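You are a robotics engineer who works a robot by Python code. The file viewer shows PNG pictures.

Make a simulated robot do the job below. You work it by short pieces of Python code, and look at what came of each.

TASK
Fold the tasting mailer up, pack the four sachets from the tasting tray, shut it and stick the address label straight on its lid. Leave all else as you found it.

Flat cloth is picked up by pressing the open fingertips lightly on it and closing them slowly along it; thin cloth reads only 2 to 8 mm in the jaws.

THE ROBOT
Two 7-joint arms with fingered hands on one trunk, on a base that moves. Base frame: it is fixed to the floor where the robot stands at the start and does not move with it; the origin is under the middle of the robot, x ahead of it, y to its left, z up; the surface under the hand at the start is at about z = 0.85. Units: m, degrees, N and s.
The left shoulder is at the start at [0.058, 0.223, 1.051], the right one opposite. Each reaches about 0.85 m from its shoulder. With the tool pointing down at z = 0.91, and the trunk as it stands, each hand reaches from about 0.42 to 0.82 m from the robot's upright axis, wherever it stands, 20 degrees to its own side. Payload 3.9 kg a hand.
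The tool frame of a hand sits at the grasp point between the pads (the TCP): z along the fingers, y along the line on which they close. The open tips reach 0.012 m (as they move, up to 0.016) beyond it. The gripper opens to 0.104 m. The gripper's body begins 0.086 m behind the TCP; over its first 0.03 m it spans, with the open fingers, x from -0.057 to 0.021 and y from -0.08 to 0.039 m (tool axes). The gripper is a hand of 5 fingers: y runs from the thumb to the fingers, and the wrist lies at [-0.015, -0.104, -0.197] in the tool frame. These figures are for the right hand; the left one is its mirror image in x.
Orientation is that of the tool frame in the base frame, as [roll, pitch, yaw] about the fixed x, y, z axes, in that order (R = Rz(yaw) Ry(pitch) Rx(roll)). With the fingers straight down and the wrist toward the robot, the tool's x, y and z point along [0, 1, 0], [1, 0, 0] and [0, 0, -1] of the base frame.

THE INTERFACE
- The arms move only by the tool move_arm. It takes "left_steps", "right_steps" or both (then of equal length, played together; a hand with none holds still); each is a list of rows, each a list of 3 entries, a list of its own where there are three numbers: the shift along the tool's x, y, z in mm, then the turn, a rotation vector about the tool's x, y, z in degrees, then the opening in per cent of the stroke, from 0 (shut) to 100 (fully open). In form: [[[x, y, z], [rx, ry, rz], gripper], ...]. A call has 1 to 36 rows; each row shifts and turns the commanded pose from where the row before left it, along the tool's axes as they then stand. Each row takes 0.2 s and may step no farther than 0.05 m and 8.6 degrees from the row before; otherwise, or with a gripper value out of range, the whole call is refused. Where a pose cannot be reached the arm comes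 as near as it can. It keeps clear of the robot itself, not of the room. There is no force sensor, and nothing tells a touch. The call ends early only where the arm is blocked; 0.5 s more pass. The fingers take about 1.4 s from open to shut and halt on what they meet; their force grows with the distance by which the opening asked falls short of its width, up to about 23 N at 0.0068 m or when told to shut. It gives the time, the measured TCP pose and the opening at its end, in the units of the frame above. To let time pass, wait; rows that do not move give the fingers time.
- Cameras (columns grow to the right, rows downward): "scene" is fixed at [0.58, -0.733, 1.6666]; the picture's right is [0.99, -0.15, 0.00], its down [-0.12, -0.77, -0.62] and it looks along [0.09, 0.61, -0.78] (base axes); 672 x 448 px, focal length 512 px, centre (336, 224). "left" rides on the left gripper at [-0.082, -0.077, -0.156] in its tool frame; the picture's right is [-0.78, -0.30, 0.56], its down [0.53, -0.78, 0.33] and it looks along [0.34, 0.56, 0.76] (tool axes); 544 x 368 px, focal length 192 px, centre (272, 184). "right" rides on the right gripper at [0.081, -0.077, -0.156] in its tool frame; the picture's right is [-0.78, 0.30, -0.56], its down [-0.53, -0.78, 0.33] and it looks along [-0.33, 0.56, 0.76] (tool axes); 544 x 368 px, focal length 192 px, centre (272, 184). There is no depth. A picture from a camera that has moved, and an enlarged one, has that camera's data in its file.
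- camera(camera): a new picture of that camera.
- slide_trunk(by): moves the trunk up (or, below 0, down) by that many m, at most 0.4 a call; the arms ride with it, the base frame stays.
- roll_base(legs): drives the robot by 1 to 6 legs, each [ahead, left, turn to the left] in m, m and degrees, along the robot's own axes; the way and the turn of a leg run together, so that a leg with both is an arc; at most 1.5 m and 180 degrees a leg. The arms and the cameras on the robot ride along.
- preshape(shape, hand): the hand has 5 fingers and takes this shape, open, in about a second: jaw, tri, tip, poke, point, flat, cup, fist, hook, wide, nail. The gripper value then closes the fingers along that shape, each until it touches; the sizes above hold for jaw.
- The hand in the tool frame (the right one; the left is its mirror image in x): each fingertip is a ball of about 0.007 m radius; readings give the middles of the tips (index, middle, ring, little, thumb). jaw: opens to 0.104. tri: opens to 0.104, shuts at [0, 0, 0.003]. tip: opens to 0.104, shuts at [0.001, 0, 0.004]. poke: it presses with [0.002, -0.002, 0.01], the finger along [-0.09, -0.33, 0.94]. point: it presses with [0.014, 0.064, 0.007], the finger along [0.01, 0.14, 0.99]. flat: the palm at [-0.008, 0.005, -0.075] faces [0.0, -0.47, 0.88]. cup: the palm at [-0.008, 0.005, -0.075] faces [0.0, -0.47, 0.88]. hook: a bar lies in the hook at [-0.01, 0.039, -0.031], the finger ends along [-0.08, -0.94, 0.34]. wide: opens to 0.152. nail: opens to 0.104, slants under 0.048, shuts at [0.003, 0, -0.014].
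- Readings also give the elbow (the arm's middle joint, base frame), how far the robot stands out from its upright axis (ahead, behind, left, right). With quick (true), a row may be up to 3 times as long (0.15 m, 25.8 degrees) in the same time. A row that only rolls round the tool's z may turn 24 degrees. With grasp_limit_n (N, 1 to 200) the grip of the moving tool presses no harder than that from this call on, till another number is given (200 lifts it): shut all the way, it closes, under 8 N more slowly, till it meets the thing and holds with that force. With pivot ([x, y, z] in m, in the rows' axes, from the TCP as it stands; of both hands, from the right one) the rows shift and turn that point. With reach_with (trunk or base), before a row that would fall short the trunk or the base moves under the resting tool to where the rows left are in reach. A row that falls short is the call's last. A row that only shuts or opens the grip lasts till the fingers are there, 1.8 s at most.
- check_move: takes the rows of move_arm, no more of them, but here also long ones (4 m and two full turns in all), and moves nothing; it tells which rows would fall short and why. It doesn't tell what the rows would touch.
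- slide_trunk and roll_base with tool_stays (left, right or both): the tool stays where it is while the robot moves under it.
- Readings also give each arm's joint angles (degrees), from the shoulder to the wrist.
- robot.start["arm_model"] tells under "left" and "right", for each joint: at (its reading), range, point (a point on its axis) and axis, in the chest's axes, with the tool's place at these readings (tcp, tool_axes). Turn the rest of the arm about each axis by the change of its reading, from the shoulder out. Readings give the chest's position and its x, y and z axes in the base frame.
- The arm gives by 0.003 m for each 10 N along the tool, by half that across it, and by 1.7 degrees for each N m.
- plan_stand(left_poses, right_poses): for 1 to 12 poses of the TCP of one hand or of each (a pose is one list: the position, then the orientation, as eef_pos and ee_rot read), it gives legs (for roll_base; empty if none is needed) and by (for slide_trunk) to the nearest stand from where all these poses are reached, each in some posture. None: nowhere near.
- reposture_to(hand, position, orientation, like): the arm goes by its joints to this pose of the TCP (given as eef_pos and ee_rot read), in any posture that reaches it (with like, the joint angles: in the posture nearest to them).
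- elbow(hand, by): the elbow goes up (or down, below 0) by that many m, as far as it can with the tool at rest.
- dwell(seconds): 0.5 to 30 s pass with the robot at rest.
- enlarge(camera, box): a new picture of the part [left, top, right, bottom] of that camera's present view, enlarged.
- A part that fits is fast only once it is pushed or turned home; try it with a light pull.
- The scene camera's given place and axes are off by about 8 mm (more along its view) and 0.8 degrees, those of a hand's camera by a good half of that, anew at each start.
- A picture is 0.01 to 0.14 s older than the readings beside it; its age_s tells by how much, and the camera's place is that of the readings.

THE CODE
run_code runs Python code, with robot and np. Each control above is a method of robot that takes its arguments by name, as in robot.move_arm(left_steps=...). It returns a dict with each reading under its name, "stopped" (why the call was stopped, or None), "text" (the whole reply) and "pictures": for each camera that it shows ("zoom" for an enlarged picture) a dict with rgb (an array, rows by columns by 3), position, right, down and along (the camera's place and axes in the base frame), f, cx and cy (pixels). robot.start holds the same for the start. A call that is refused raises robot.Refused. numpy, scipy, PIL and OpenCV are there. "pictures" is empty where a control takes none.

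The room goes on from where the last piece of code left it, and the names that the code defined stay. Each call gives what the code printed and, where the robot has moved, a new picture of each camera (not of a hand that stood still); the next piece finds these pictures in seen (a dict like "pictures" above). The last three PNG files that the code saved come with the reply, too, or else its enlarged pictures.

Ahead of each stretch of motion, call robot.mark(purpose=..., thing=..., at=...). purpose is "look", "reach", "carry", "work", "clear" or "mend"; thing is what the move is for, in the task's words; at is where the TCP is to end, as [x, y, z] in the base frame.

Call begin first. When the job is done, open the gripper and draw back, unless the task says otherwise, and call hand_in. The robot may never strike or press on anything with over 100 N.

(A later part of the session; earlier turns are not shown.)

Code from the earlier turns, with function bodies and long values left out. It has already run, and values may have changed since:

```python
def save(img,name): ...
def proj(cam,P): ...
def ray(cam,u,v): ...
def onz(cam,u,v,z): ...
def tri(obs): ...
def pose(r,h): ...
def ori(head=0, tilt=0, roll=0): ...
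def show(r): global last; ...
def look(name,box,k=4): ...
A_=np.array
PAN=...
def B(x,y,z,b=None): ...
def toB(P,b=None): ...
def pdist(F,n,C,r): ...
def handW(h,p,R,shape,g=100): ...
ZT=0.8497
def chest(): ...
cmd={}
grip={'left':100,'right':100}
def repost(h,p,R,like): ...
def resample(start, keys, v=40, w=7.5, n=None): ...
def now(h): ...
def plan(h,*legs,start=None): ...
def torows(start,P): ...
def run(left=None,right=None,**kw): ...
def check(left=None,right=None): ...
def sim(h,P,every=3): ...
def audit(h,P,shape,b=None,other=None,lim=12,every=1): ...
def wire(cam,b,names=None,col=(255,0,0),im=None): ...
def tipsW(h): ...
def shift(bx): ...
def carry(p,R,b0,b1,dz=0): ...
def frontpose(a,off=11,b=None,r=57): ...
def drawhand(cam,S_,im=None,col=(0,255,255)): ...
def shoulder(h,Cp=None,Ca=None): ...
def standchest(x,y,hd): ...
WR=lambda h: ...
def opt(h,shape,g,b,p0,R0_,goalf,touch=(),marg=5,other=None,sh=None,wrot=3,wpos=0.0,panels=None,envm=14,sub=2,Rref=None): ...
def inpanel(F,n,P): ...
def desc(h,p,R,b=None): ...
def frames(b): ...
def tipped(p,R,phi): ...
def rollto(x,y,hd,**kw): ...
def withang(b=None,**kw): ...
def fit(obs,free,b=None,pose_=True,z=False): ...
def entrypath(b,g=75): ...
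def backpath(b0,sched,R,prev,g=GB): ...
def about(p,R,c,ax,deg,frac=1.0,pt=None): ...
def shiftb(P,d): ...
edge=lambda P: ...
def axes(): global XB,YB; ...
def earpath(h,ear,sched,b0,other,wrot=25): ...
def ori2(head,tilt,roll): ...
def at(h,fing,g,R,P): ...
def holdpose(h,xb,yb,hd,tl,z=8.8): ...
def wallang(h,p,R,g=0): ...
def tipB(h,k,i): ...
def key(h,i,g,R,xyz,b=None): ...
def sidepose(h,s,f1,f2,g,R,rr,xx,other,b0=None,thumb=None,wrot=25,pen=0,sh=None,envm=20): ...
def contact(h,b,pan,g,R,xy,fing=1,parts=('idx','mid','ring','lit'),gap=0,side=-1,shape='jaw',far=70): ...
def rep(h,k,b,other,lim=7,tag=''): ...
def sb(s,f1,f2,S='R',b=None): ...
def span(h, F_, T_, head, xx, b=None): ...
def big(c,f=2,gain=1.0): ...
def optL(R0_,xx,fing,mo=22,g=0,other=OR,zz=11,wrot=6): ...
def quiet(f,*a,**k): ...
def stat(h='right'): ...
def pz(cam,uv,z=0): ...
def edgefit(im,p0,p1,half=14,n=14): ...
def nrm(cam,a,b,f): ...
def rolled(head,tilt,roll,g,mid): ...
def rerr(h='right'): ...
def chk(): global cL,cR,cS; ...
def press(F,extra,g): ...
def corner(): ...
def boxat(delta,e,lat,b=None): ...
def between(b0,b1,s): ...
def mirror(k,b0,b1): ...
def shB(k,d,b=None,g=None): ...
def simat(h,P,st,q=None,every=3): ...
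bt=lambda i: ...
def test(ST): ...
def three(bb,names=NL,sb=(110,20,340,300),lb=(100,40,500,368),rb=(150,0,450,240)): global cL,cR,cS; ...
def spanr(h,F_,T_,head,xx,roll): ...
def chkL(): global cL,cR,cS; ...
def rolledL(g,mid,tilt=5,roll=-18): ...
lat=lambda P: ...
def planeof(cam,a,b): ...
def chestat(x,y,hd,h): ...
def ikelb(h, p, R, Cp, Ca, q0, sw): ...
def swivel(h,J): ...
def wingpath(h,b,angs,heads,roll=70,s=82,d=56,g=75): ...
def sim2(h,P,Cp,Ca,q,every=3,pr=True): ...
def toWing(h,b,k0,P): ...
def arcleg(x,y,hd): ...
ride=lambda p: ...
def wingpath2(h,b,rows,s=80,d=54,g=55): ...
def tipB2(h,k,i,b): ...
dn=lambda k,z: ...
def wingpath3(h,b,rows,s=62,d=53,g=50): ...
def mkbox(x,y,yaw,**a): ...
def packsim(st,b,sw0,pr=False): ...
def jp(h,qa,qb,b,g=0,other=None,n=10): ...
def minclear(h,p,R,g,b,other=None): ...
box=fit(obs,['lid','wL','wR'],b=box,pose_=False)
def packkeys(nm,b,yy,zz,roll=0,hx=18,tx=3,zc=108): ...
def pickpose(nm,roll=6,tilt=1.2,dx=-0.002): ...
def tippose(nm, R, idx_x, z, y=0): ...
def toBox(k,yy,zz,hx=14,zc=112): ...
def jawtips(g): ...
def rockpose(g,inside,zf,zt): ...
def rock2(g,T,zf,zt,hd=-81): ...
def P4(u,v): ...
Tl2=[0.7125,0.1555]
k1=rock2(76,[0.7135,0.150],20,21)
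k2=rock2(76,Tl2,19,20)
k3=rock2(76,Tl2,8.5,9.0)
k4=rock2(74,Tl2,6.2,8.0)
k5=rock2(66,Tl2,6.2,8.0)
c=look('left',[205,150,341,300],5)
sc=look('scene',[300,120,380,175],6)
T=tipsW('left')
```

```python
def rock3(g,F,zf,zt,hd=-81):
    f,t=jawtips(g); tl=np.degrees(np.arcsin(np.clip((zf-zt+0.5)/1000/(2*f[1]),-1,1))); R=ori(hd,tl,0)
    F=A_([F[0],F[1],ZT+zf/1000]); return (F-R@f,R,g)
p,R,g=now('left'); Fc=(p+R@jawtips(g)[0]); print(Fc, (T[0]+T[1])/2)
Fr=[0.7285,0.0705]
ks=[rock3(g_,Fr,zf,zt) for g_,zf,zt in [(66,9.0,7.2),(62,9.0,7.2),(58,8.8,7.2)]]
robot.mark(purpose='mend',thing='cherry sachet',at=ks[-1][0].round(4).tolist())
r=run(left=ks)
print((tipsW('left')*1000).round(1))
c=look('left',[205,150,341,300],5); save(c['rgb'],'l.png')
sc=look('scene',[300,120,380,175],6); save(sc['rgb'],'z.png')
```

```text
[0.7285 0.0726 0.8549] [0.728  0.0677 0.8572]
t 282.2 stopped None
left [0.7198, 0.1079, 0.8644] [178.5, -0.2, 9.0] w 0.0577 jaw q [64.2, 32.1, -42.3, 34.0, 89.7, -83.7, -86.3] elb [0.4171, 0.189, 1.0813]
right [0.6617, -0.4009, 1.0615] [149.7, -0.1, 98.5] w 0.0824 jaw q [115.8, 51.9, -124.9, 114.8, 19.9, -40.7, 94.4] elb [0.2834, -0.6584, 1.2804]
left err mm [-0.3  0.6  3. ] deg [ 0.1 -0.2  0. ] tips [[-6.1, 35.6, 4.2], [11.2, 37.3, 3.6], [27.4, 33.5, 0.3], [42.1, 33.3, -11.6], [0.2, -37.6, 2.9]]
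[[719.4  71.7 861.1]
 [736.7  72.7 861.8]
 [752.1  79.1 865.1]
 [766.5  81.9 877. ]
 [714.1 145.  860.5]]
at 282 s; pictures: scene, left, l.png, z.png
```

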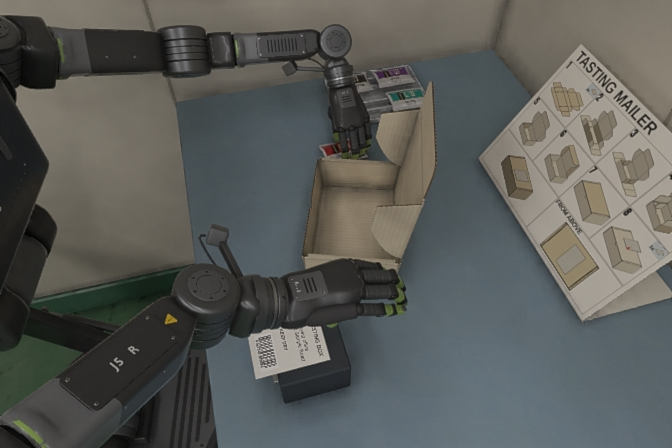

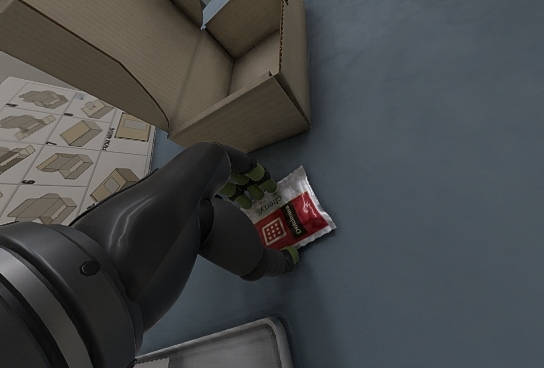

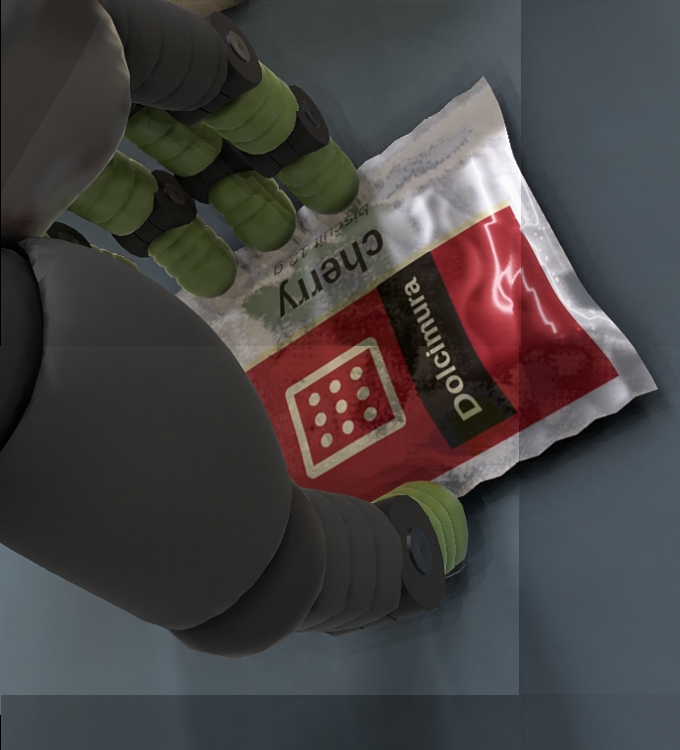

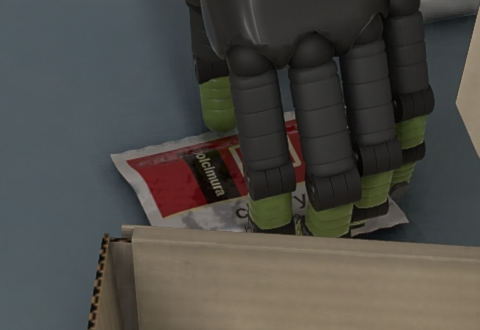

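```python
Fr=[0.7285,0.0715]
ks=[rock3(g_,Fr,zf,zt) for g_,zf,zt in [(62,8.8,10.5),(67,8.6,9.5),(72,8.6,8.0),(72,8.6,6.5)]]
robot.mark(purpose='mend',thing='cherry sachet',at=ks[-1][0].round(4).tolist())
r=run(left=ks)
print((tipsW('left')*1000).round(1))
c=look('left',[205,150,341,300],5); save(c['rgb'],'l.png')
sc=look('scene',[300,120,380,175],6); save(sc['rgb'],'z.png')
```

```text
t 283.5 stopped None
left [0.719, 0.1154, 0.8618] [178.7, 0.2, 8.9] w 0.0738 jaw q [64.3, 32.4, -42.1, 33.0, 89.5, -84.4, -87.3] elb [0.4149, 0.193, 1.0888]
right [0.662, -0.4009, 1.0613] [149.7, -0.1, 98.5] w 0.0824 jaw q [115.8, 52.0, -124.9, 114.9, 20.0, -40.8, 94.4] elb [0.2829, -0.6561, 1.2822]
left err mm [-0.  -0.   0.8] deg [ 0.3  0.3 -0.1] tips [[-5.6, 44.1, 3.3], [11.3, 44.8, 4.1], [27.0, 45.4, -0.6], [42.4, 42.9, -13.3], [0.4, -46.7, 3.2]]
[[720.3  70.9 859.5]
 [737.1  72.8 858.7]
 [752.7  74.7 863.3]
 [767.5  79.9 875.9]
 [712.2 161.5 857.5]]
at 283 s; pictures: scene, left, l.png, z.png
```

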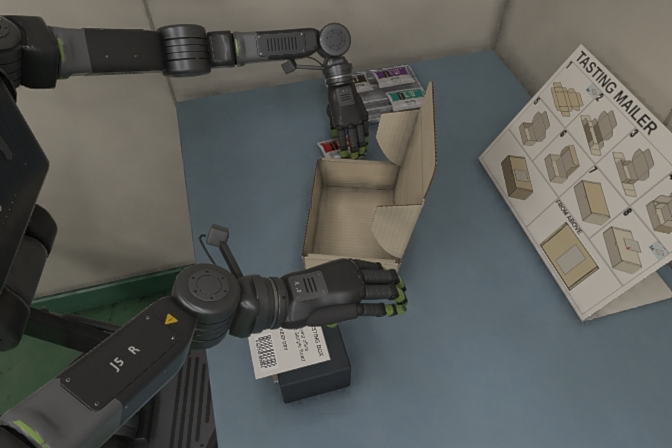

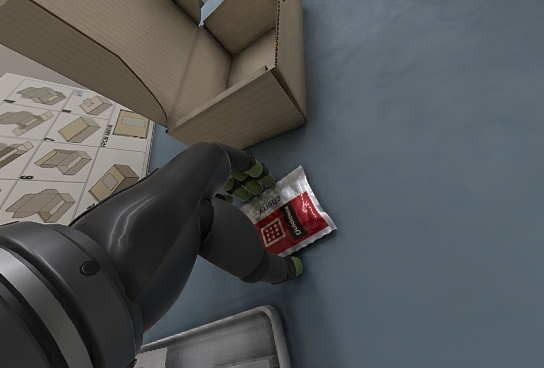

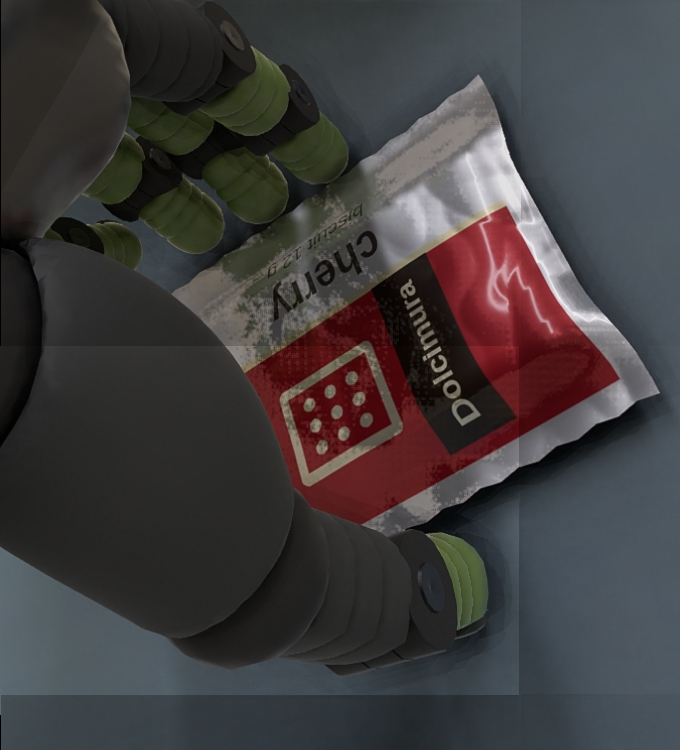

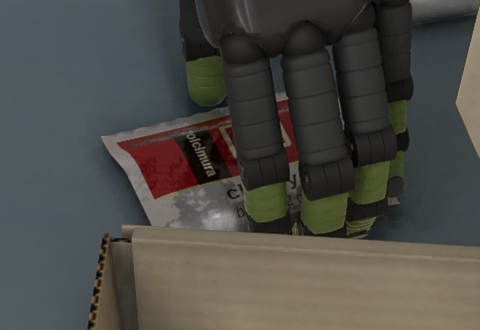

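```python
Le=A_([onz(c,u,v,0.856) for u,v in [(659,393),(570,441),(470,491),(400,523),(365,527)]]); Re=A_([onz(c,u,v,0.856) for u,v in [(479,75),(400,136),(345,178),(250,240),(175,292)]])
print((Le*1000).round(1)); print((Re*1000).round(1)); print(tri([(c,659,393),(sc,103,137)]))
for uv in [(160,122),(200,113),(230,106)]:
    for z in (0.853,0.856,0.859):
        P=onz(sc,*uv,z); print(uv,z,(P*1000).round(1),proj(c,P).round(0))
print(robot.start['arm_model']['left'])
zz=robot.enlarge(camera='left',box=[222,160,312,221])['pictures']['zoom']; save(np.clip(zz['rgb']*1.6,0,255).astype(np.uint8),'a.png')
zz=robot.enlarge(camera='left',box=[240,235,330,296])['pictures']['zoom']; save(np.clip(zz['rgb']*1.6,0,255).astype(np.uint8),'b.png')
```

```text
[[665.1 141.9 856. ]
 [681.5 144.8 856. ]
 [701.1 147.8 856. ]
 [715.8 149.6 856. ]
 [723.  148.5 856. ]]
[[678.7  70.6 856. ]
 [698.9  75.4 856. ]
 [713.6  78.8 856. ]
 [740.3  82.5 856. ]
 [763.2  86.4 856. ]]
(array([0.666 , 0.1415, 0.8545]), [np.float64(0.0004811097205538853), np.float64(0.00048110972055394606)])
(160, 122) 0.853 [689.5 148.2 853. ] [[539. 477.]]
(160, 122) 0.856 [689.1 145.  856. ] [[529. 455.]]
(160, 122) 0.859 [688.6 141.7 859. ] [[519. 432.]]
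(200, 113) 0.853 [705.5 150.9 853. ] [[460. 517.]]
(200, 113) 0.856 [705.  147.6 856. ] [[450. 496.]]
(200, 113) 0.859 [704.6 144.3 859. ] [[440. 474.]]
(230, 106) 0.853 [717.6 153.  853. ] [[404. 547.]]
(230, 106) 0.856 [717.1 149.8 856. ] [[394. 526.]]
(230, 106) 0.859 [716.6 146.5 859. ] [[384. 505.]]
{'at': [119.8, 6.49, -61.32, 82.0, 68.11, -112.74, 66.86], 'range': [[-66.0, 170.0], [-23.0, 147.0], [-147.0, 147.0], [2.0, 144.0], [-164.0, 164.0], [-115.0, 115.0], [-172.0, 172.0]], 'point': [[0.0389, 0.1552, 0.0002], [0.0389, 0.2247, 0.0001], [0.1236, 0.2359, 0.0487], [0.3181, 0.2445, 0.1715], [0.3325, 0.1673, 0.2314], [0.326, -0.0068, 0.3406], [0.366, -0.0069, 0.3028]], 'axis': [[-0.0003, -1.0, 0.0016], [-0.4979, 0.0015, 0.8672], [-0.8617, -0.1136, -0.4945], [0.4837, -0.4782, -0.7331], [0.0318, 0.8466, -0.5313], [-0.6313, -0.3951, -0.6674], [-0.7269, 0.0016, 0.6867]], 'slides': [False, False, False, False, False, False, False], 'tcp': [0.462, -0.0222, 0.1637], 'tool_axes': [[-0.0004, 1.0, -0.0027], [0.9859, 0.0008, 0.1673], [0.1673, -0.0026, -0.9859]]}
at 283 s; pictures: a.png, b.png
```

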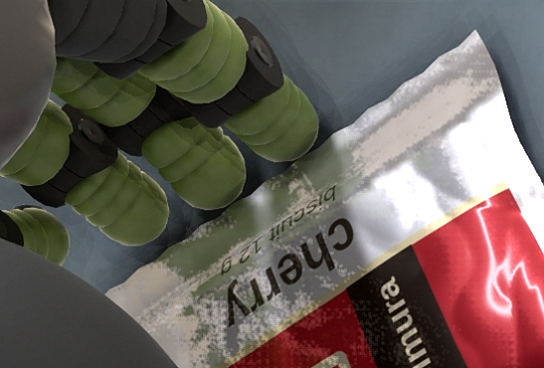

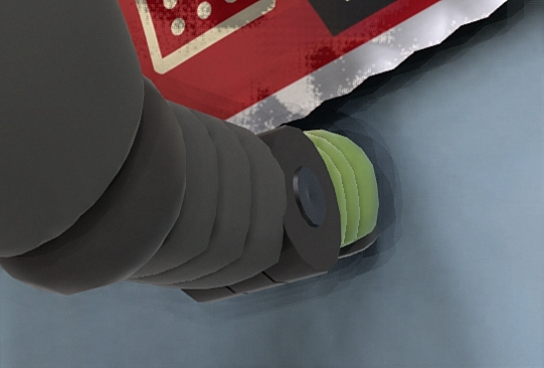

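```python
Tl3=[0.714,0.159]
ks=[rock2(72,[0.7125,0.1612],15,8.5),rock2(70,Tl3,21,8),rock2(63,Tl3,21,7.5),rock2(57,Tl3,21,7),rock2(57,Tl3,17,6.5),rock2(57,Tl3,14.5,6.0)]
robot.mark(purpose='mend',thing='cherry sachet',at=ks[-1][0].round(4).tolist())
r=run(left=ks)
def peek():
    global c,sc,T
    T=tipsW('left'); print(((T-A_([0,0,ZT]))*1000).round(1).tolist())
    c=look('left',[205,150,341,300],5); save(c['rgb'],'l.png')
    sc=look('scene',[300,120,380,175],6); save(sc['rgb'],'z.png')
peek()
```

```text
t 285.1 stopped None
left [0.7221, 0.1196, 0.8663] [172.6, -0.3, 9.0] w 0.0592 jaw q [65.9, 31.2, -38.8, 24.9, 92.5, -86.1, -94.3] elb [0.4227, 0.1849, 1.092]
right [0.6618, -0.4008, 1.0615] [149.7, -0.1, 98.5] w 0.0824 jaw q [115.8, 51.9, -124.9, 114.7, 19.9, -40.7, 94.4] elb [0.2874, -0.6562, 1.2809]
left err mm [ 1.9 -2.5  3.6] deg [-0.4 -0.4 -0. ] tips [[-6.1, 36.8, 3.4], [10.3, 35.9, 4.0], [26.7, 38.1, 0.1], [42.3, 38.7, -11.6], [-0.4, -38.6, 3.1]]
[[721.8, 82.2, 17.9], [737.9, 85.5, 17.3], [754.4, 86.4, 21.5], [769.6, 89.8, 33.3], [715.8, 157.0, 8.6]]
at 285 s; pictures: scene, left, l.png, z.png
```

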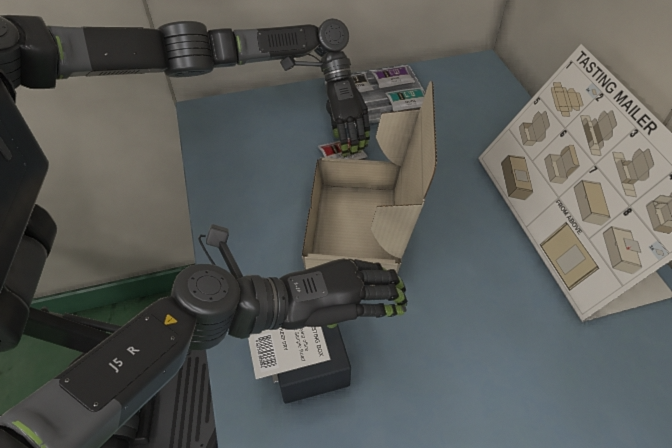

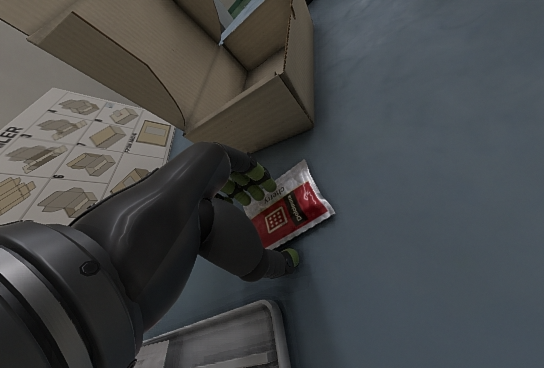

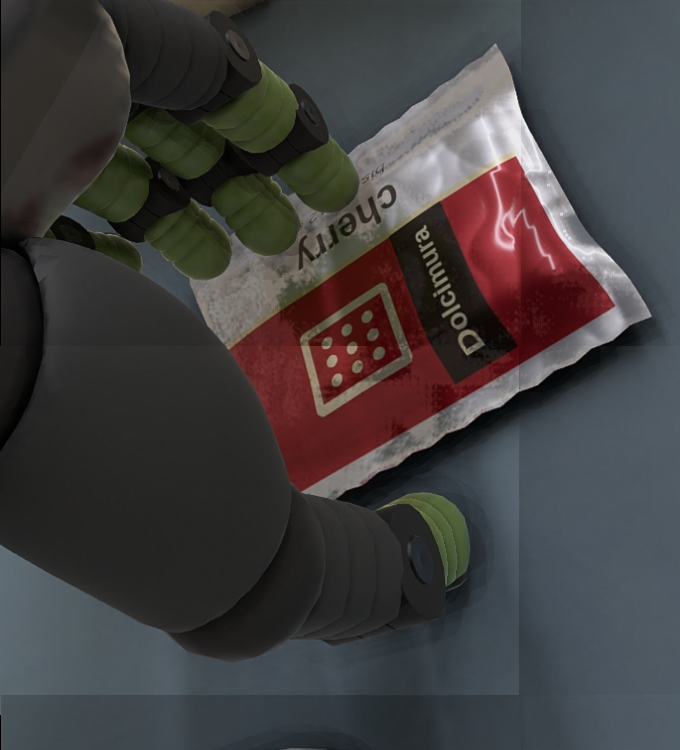

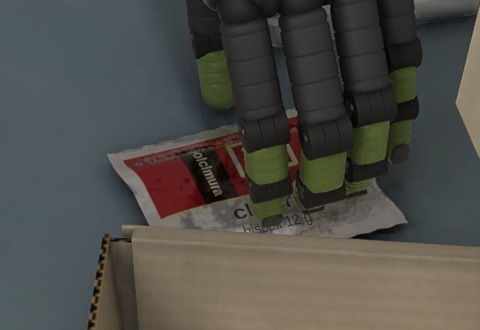

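```python
Le=A_([onz(c,u,v,0.856) for u,v in [(651,316),(560,365),(470,420),(400,462),(335,497)]]); Re=A_([onz(c,u,v,0.856) for u,v in [(497,44),(440,92),(385,128),(358,150)]])
print((Le*1000).round(1)); print((Re*1000).round(1)); print(tri([(c,651,316),(sc,108,154)]))
print([ (onz(sc,u,v,0.855)*1000).round(1) for u,v in [(407,222),(350,233),(108,154)]])
for uv in [(160,142),(200,131),(230,124)]:
    for z in (0.853,0.856,0.859):
        P=onz(sc,*uv,z); print(uv,z,(P*1000).round(1),proj(c,P).round(0))
```

```text
[[665.7 131.4 856. ]
 [683.3 134.1 856. ]
 [702.4 138.1 856. ]
 [718.2 141.4 856. ]
 [733.7 143.8 856. ]]
[[679.3  59.8 856. ]
 [694.9  64.4 856. ]
 [710.   66.2 856. ]
 [717.9  68.3 856. ]]
(array([0.6665, 0.131 , 0.8552]), [np.float64(0.0005887817578386867), np.float64(0.0005887817578382694)])
[array([772.8,  77.4, 855. ]), array([750.7,  75. , 855. ]), array([667.1, 131.4, 855. ])]
(160, 142) 0.853 [687.9 137.1 853. ] [[548. 394.]]
(160, 142) 0.856 [687.5 133.8 856. ] [[538. 371.]]
(160, 142) 0.859 [687.1 130.6 859. ] [[529. 349.]]
(200, 131) 0.853 [704.  140.8 853. ] [[473. 441.]]
(200, 131) 0.856 [703.5 137.6 856. ] [[464. 419.]]
(200, 131) 0.859 [703.1 134.3 859. ] [[455. 397.]]
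(230, 124) 0.853 [716.  142.9 853. ] [[420. 470.]]
(230, 124) 0.856 [715.5 139.7 856. ] [[411. 449.]]
(230, 124) 0.859 [715.  136.4 859. ] [[402. 427.]]
at 285 s; pictures: none, as the robot has not moved
```

```python
Tl4=[0.714,0.150]
ks=[rock2(57,Tl3,21,10),rock2(57,Tl4,21,10),rock2(57,Tl4,17,7.5),rock2(57,Tl4,14,6.2),rock2(57,Tl4,12.5,6.0)]
robot.mark(purpose='mend',thing='cherry sachet',at=ks[-1][0].round(4).tolist())
r=run(left=ks); peek()
```

```text
t 286.7 stopped None
left [0.7204, 0.1125, 0.8647] [174.9, 0.0, 8.9] w 0.0601 jaw q [64.8, 31.4, -39.5, 29.3, 90.9, -85.2, -90.5] elb [0.4171, 0.1864, 1.0897]
right [0.6621, -0.4003, 1.0613] [149.7, -0.1, 98.5] w 0.0824 jaw q [115.8, 51.9, -124.9, 114.8, 20.0, -40.7, 94.4] elb [0.2874, -0.6562, 1.2809]
left err mm [ 0.2 -0.4  3. ] deg [ 0.3  0.1 -0.1] tips [[-6.1, 36.8, 3.4], [11.0, 36.8, 4.6], [26.7, 38.1, 0.1], [42.3, 38.7, -11.6], [0.1, -38.0, 2.8]]
[[720.1, 75.0, 14.9], [737.0, 77.6, 13.7], [752.7, 79.1, 18.3], [768.0, 82.0, 30.0], [714.7, 149.7, 8.8]]
at 287 s; pictures: scene, left, l.png, z.png
```

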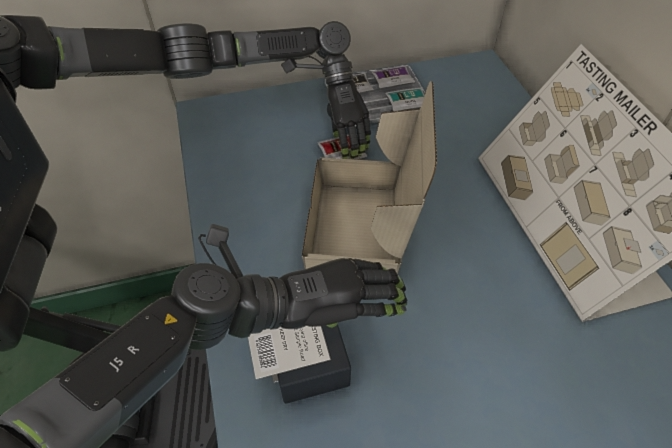

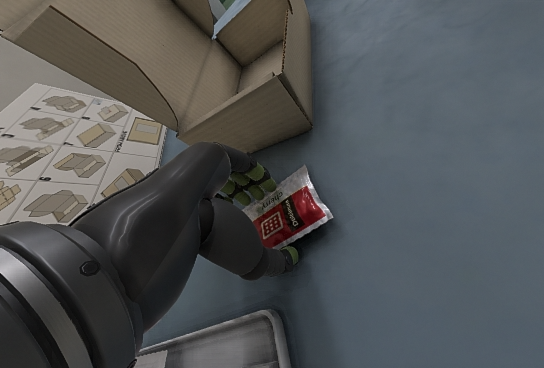

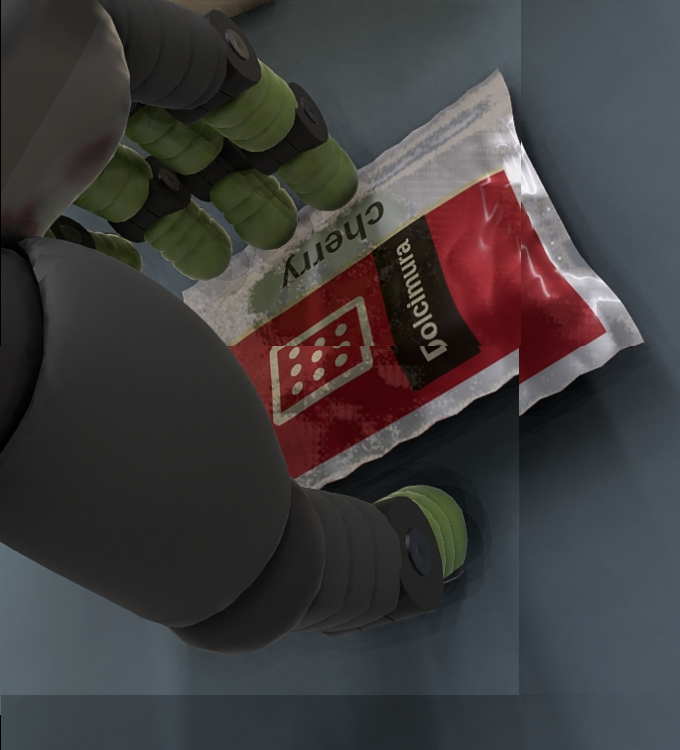

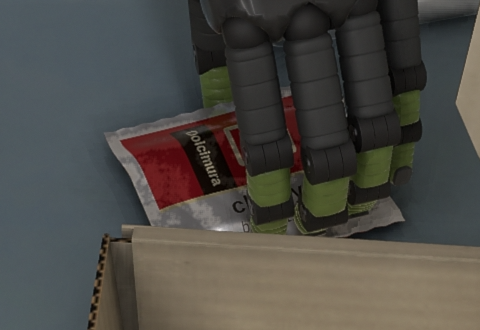

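```python
peek(); print(tri([(c,644,342),(sc,105,133)]))
```

```text
[[720.1, 75.0, 14.9], [737.0, 77.6, 13.7], [752.7, 79.1, 18.3], [768.0, 82.0, 30.0], [714.7, 149.7, 8.8]]
(array([0.6659, 0.1326, 0.8645]), [np.float64(0.0005423654328748596), np.float64(0.0005423654328749679)])
at 287 s; pictures: l.png, z.png
```

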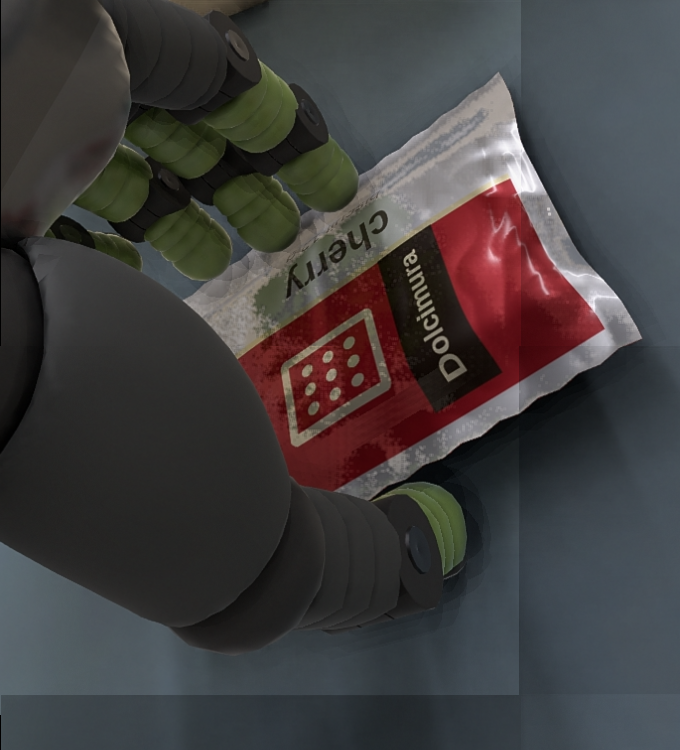

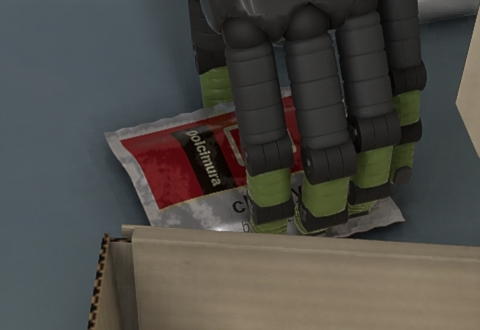

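```python
p,R=pose(last,'left')
def ontool(cam,u,v,x):
    o=R.T@(cam['position']-p); d=R.T@ray(cam,u,v); t=(x-o[0])/d[0]; return ((o+t*d)*1000).round(1)
for x in(-0.008,-0.010): print('thumb IP',ontool(c,418,548,x))
for x in(-0.014,-0.016): print('index DIP',ontool(c,309,116,x),'PIP',ontool(c,234,45,x))
print(A_(last['left_fingertips'])*1000)
```

```text
thumb IP [ -8.  -43.6 -13.6]
thumb IP [-10.  -44.5 -17.5]
index DIP [-14.   42.7  -9. ] PIP [-14.   50.4 -30.3]
index DIP [-16.   39.1 -13.4] PIP [-16.   46.5 -34. ]
[[ -6.1  36.8   3.4]
 [ 11.   36.8   4.6]
 [ 26.7  38.1   0.1]
 [ 42.3  38.7 -11.6]
 [  0.1 -38.    2.8]]
at 287 s; pictures: none, as the robot has not moved
```

```python
p,R,g=now('left'); Fr=(p+R@jawtips(g)[0])[:2]; print(Fr)
gs=[57,53,49,45]
ks=[]
for i,g_ in enumerate(gs):
    gl=gs[min(i+1,len(gs)-1)]*0.6+g_*0.4
    k=rock3(gl,Fr,12.2,6.3); ks.append((k[0],k[1],g_))
robot.mark(purpose='mend',thing='cherry sachet',at=ks[-1][0].round(4).tolist())
r=run(left=ks); peek()
```

```text
[0.7285 0.0765]
t 288.2 stopped None
left [0.7216, 0.1073, 0.8657] [174.1, -0.1, 8.9] w 0.0441 jaw q [64.5, 31.1, -39.1, 29.4, 91.2, -85.1, -90.5] elb [0.4166, 0.1857, 1.0852]
right [0.6621, -0.4003, 1.0615] [149.7, -0.1, 98.5] w 0.0824 jaw q [115.8, 51.9, -124.9, 114.8, 20.0, -40.7, 94.4] elb [0.2874, -0.6562, 1.2809]
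left err mm [0.4 0.5 3. ] deg [ 0.1 -0.1 -0.1] tips [[-6.4, 29.9, 4.2], [10.4, 29.8, 4.4], [26.9, 26.6, 0.5], [41.5, 27.8, -12.1], [0.5, -28.1, 3.4]]
[[719.9, 76.5, 14.9], [736.5, 79.2, 14.7], [752.3, 85.3, 18.3], [766.7, 87.6, 31.0], [717.8, 134.6, 9.7]]
at 288 s; pictures: scene, left, l.png, z.png
```

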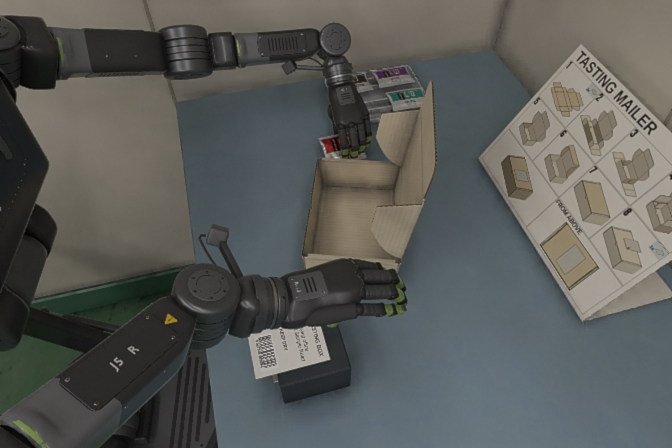

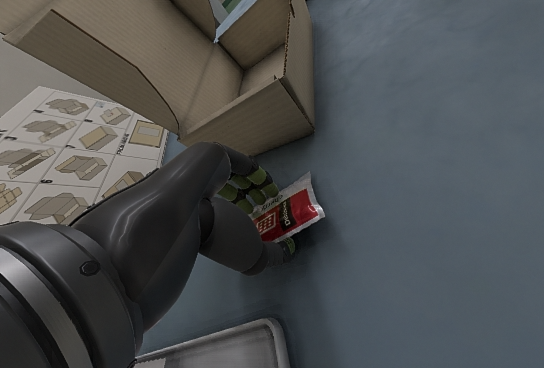

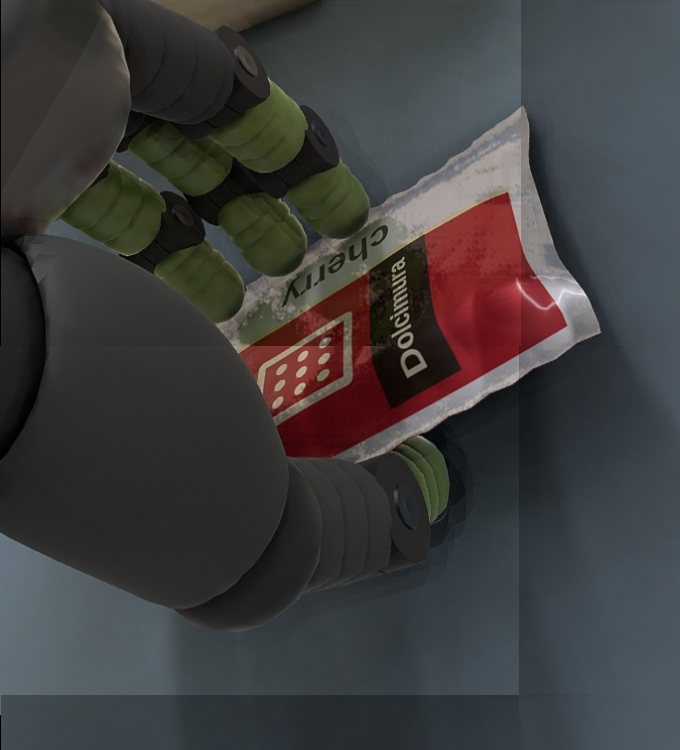

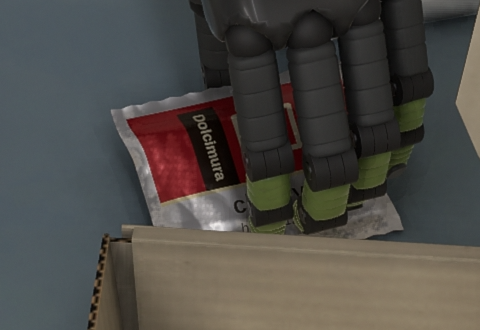

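```python
print(tri([(c,600,332),(sc,111,110)]))
gs=[41,37,33,29,25]
ks=[]
for i,g_ in enumerate(gs):
    gl=gs[min(i+1,len(gs)-1)]*0.6+g_*0.4
    k=rock3(gl,Fr,12.2-0.3*i,6.3+0.3*i); ks.append((k[0],k[1],g_))
robot.mark(purpose='mend',thing='cherry sachet',at=ks[-1][0].round(4).tolist())
r=run(left=ks); peek()
```

```text
(array([0.6679, 0.1295, 0.8785]), [np.float64(0.0007853772679609677), np.float64(0.0007853772679605976)])
t 289.8 stopped None
left [0.7252, 0.096, 0.8616] [174.3, -0.1, 8.8] w 0.0262 jaw q [63.9, 30.5, -39.1, 30.8, 90.7, -84.1, -89.3] elb [0.4184, 0.1839, 1.083]
right [0.6629, -0.4005, 1.0622] [149.8, -0.2, 98.4] w 0.0824 jaw q [115.8, 52.0, -124.9, 114.9, 20.0, -40.8, 94.4] elb [0.284, -0.6571, 1.2806]
left err mm [ 2.4 -0.6 -1.1] deg [-0.1 -0.1 -0.2] tips [[-5.9, 17.1, 2.8], [11.2, 19.8, 3.0], [27.6, 21.8, -0.3], [43.3, 21.8, -12.2], [-0.9, -10.4, -0.5]]
[[722.0, 78.0, 10.8], [739.3, 77.9, 10.9], [755.8, 78.8, 14.4], [771.1, 82.4, 26.3], [722.7, 106.1, 11.4]]
at 290 s; pictures: scene, left, l.png, z.png
```

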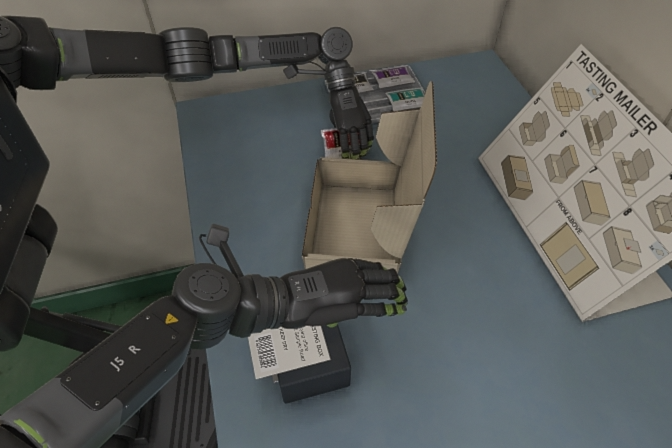

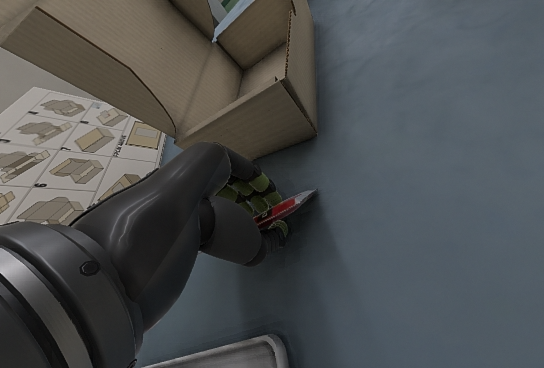

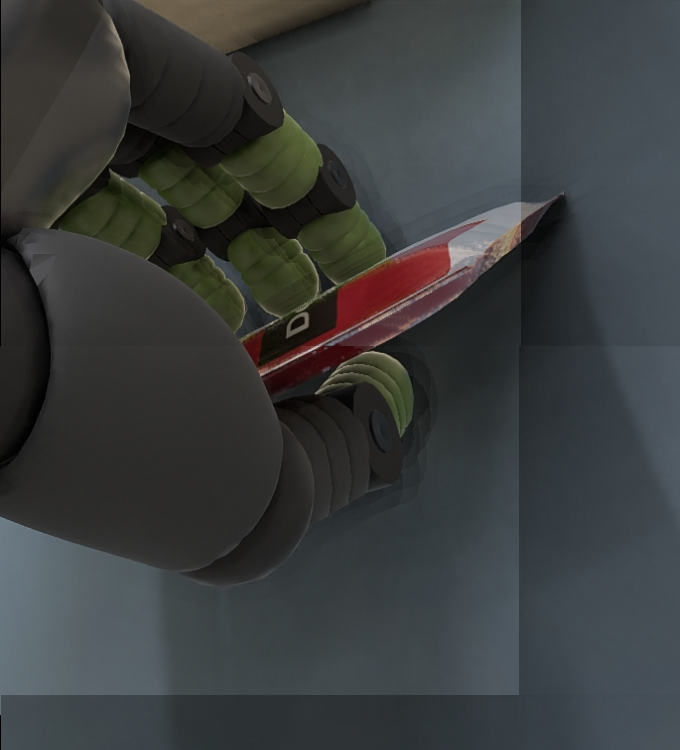

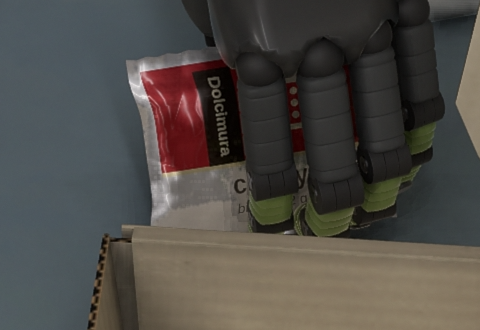

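```python
p,R,g=now('left')
ks=[(p+A_([0,0.002,0.004]),R,30),(p+A_([0,0.005,0.011]),ori(-81,4,0),30),(p+A_([0,0.008,0.018]),ori(-81,3,0),30)]
robot.mark(purpose='mend',thing='cherry sachet',at=ks[-1][0].round(4).tolist())
r=run(left=ks); peek()
```

```text
t 290.9 stopped None
left [0.7227, 0.1056, 0.8789] [177.0, 0.0, 8.9] w 0.0304 jaw q [64.9, 32.2, -39.9, 34.7, 89.0, -85.6, -85.4] elb [0.4171, 0.1931, 1.087]
right [0.6628, -0.4006, 1.0623] [149.7, -0.2, 98.5] w 0.0824 jaw q [115.8, 52.0, -124.9, 114.9, 19.9, -40.8, 94.4] elb [0.2841, -0.6597, 1.2798]
left err mm [-0.1  1.  -1.8] deg [ 0.   0.  -0.1] tips [[-5.5, 21.9, 4.4], [11.6, 22.4, 4.1], [26.8, 23.6, 0.3], [43.3, 25.7, -11.7], [-0.1, -23.8, 2.6]]
[[720.7, 82.9, 26.0], [737.7, 85.1, 26.3], [752.8, 86.4, 30.1], [769.4, 87.5, 42.2], [718.9, 128.9, 25.4]]
at 291 s; pictures: scene, left, l.png, z.png
```

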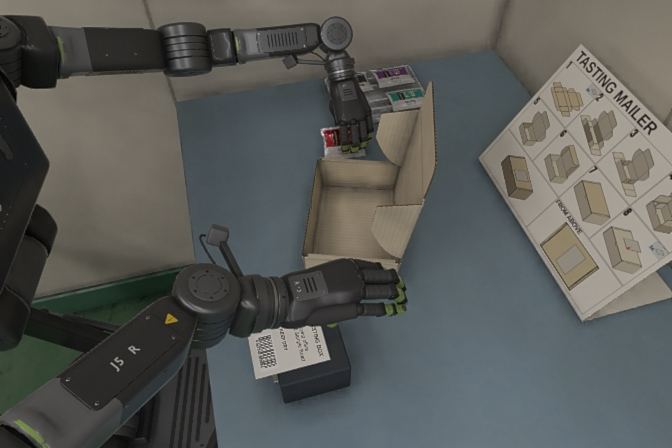

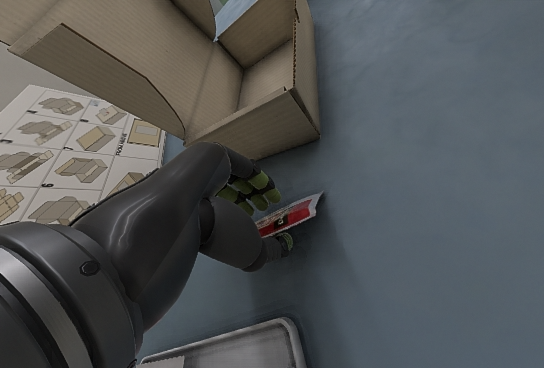

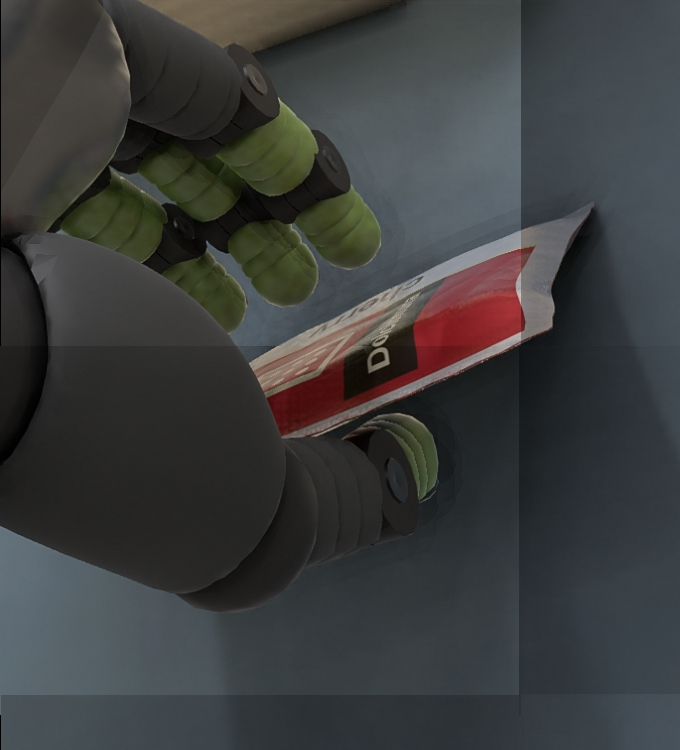

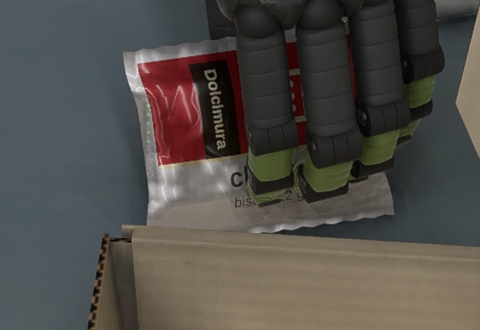

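```python
p,R,g=now('left')
ks=[(p+A_([0.0005*i,-0.0032*i,0.0004*i]),ori(-81,3-0.6*i,0),g_) for i,g_ in zip((1,2,3,4),(26,21,16,10))]
ks.append((ks[-1][0],ks[-1][1],0))
robot.mark(purpose='mend',thing='cherry sachet',at=ks[-1][0].round(4).tolist())
r=run(left=ks,grasp_limit_n=8); peek()
```

```text
t 292.8 stopped None
left [0.7258, 0.091, 0.8827] [179.4, -0.1, 8.8] w 0.0121 jaw q [65.9, 32.0, -44.4, 37.1, 89.8, -83.9, -82.0] elb [0.4198, 0.1913, 1.0899]
right [0.6629, -0.4004, 1.0622] [149.7, -0.2, 98.5] w 0.0824 jaw q [115.8, 51.9, -124.9, 114.9, 19.9, -40.8, 94.4] elb [0.2858, -0.6539, 1.2799]
left err mm [ 1.  -0.8  0.4] deg [ 0.  -0.1 -0.2] tips [[-6.4, 11.7, 3.0], [11.9, 12.9, 3.0], [27.3, 9.1, -1.0], [42.0, 11.1, -10.9], [-0.7, -10.5, 2.1]]
[[721.3, 78.4, 30.1], [739.5, 80.0, 30.2], [754.2, 86.2, 34.1], [769.0, 86.6, 44.1], [723.5, 101.2, 30.8]]
at 293 s; pictures: scene, left, l.png, z.png
```

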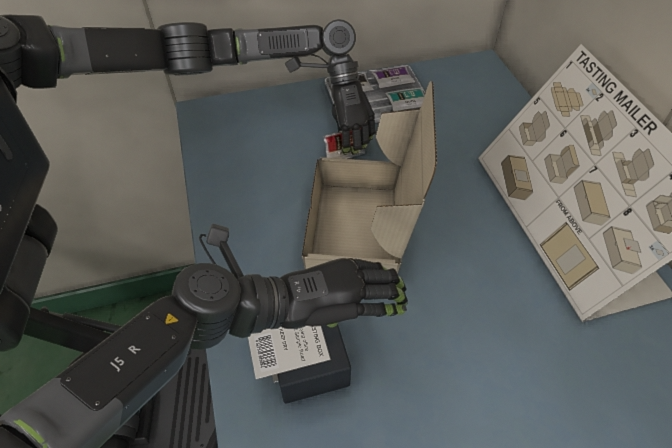

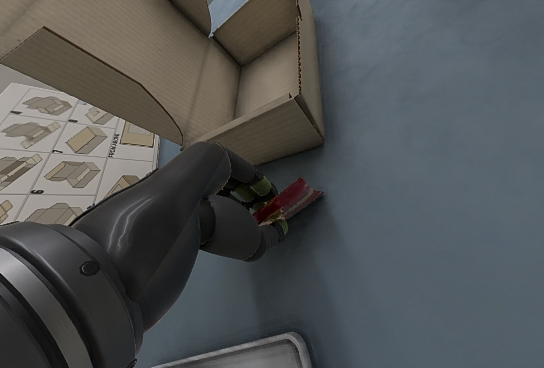

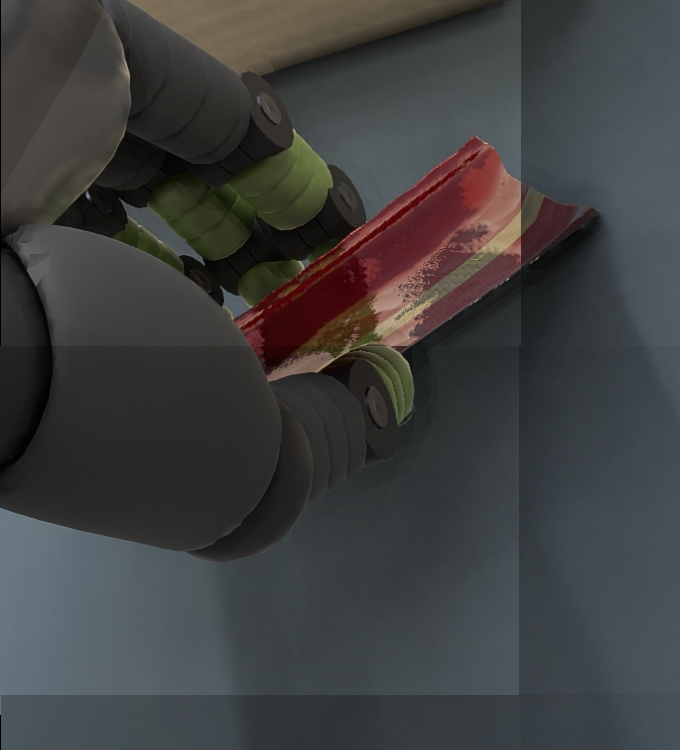

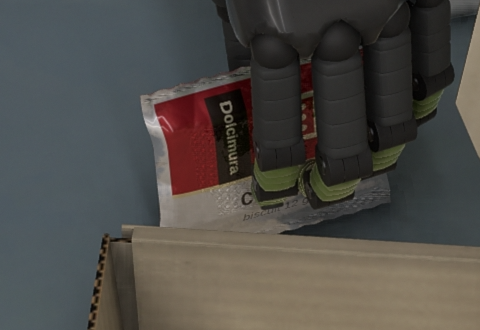

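```python
print(box)
print(toB(now('left')[0]))
```

```text
{'c': array([ 0.708 , -0.1215,  0.8525]), 'yaw': np.float64(-13.735774994639991), 'a': {'front': np.float64(88.31210709386771), 'back': 88, 'lid': np.float64(-6.919786812864095), 'wR': np.float64(91.04339718107798), 'eBR': np.float64(90.69447064411794), 'sR': 90, 'eFR': 90, 'tR': 80, 'iR': 101, 'eBL': 92, 'eFL': 88, 'sL': 90, 'tL': 80, 'iL': 101, 'wL': np.float64(89.210435712742)}}
[-34.2868 211.204   29.7808]
at 293 s; pictures: none, as the robot has not moved
```

```python
def oth(h): 
    o='right' if h=='left' else 'left'; return handW(o,*cmd[o],last[o+'_shape'],grip[o])
k0=now('left')
keys=[(B(-36,208,62),k0[1],0),(B(-44,178,118),ori2(-64,0,0),0),(B(-50,125,130),ori2(-58,0,0),0),(B(-48,60,130),ori2(-42,2,0),0),(B(-22,-15,126),ori2(-20,6,0),0),(B(10,-46,104),ori2(-4,10,0),0),(B(20,-50,60),ori2(0,13,0),0)]
P=resample(k0,keys,34,7)+[(B(23,-50,44),ori2(0,14,0),0),(B(24,-50,35),ori2(0,15,0),0),(B(24,-50,32),ori2(0,15,0),0)]
print(len(P)); audit('left',P,'jaw',other=oth('left'),lim=18)
def sachclear(P,pts):
    F=frames(box)
    for i,(p,R,g) in enumerate(P):
        C=p+pts@R.T; o=[(k,pdist(F,k,C,np.zeros(len(C)))[0].min()) for k in PAN]; o=[(k,round(d)) for k,d in o if d<15]
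        if o: print('sachet',i,o)
pts=A_([[x,0,z] for x in np.linspace(-.048,.05,7) for z in np.linspace(-.038,.034,5)])
sachclear(P,pts)
Cp,Ca=chest(); q=sim2('left',P,Cp,Ca,A_(last['left_joint angles']),3)
Q=[(B(18,-50,33),ori2(0,14,0),15),(B(8,-50,34),ori2(0,12,0),35),(B(-2,-50,38),ori2(0,10,0),55),(B(-8,-48,50),ori2(0,8,0),62),(B(-12,-45,85),ori2(0,6,0),62),(B(-25,-30,120),ori2(0,4,0),62)]
audit('left',Q,'jaw',other=oth('left'),lim=18)
```

```text
17
4 wL:lit1 17(238,206)
16 table:idxT 25
sachet 14 [('base', 11)]
sachet 15 [('base', 2)]
sachet 16 [('base', 0)]
  0 [ 67.  34. -44.  43.  90. -86. -77.] 0.0 elb [0.42 0.2  1.1 ] lat 0.20 sw -36 d 0.60
  3 [ 65.  39. -44.  69.  88. -83. -49.] 0.0 elb [0.4  0.22 1.1 ] lat 0.22 sw -35 d 0.54
  6 [ 60.  37. -45.  88.  72. -74. -14.] 0.0 elb [0.4  0.22 1.07] lat 0.22 sw -34 d 0.48
  9 [ 59.  29. -49.  95.  48. -73.  18.] 0.0 elb [0.41 0.17 1.05] lat 0.17 sw -36 d 0.46
  12 [ 55.  19. -53.  90.  23. -73.  40.] 0.0 elb [0.41 0.12 1.03] lat 0.12 sw -40 d 0.47
  15 [ 50.  17. -55.  86.  12. -64.  47.] 0.0 elb [0.4  0.11 1.  ] lat 0.11 sw -40 d 0.49
  16 [ 49.  17. -55.  86.  12. -64.  47.] 0.0 elb [0.39 0.11 1.  ] lat 0.11 sw -40 d 0.49
0 table:thT 25
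1 table:thT 23
2 front:th1 11(-160,-53) | table:thT 26
3 front:th2 13(-163,-50)
at 293 s; pictures: none, as the robot has not moved
```

```python
robot.mark(purpose='carry',thing='cherry sachet',at=P[-1][0].round(4).tolist())
r=run(left=P); stat('left')
c=look('left',[160,110,400,330],3); save(c['rgb'],'l.png')
sc=look('scene',[280,130,440,290],5); save(sc['rgb'],'z.png')
```

```text
t 296.6 stopped None
left [0.7199, -0.1767, 0.8853] [165.2, -0.1, 76.1] w 0.0062 jaw q [51.6, 18.7, -58.2, 85.6, 13.7, -63.3, 48.9] elb [0.401, 0.117, 1.0066]
right [0.6629, -0.4027, 1.0612] [149.7, -0.2, 98.5] w 0.0824 jaw q [115.8, 51.9, -124.9, 114.8, 19.9, -40.8, 94.4] elb [0.2858, -0.6539, 1.2799]
left err mm [ 0.5 -1.   0.8] deg [ 0.1  0.2 -0.2] tips [[-6.7, 10.7, 3.7], [11.4, 10.0, 2.8], [27.3, 9.1, -1.0], [43.1, 7.8, -12.4], [-0.6, -9.2, 3.9]]
t 296.6 err [ 0.7 -0.8  0.8] other [ 3.5 -1.9  1.2] w 0.0062 tips y [-57.5 -39.4 -23.5  -7.7 -51.4] z [31.9 32.7 36.1 46.9 26.7] tool y [10.7 10.   9.1  7.8 -9.2]
at 297 s; pictures: scene, left, l.png, z.png
```

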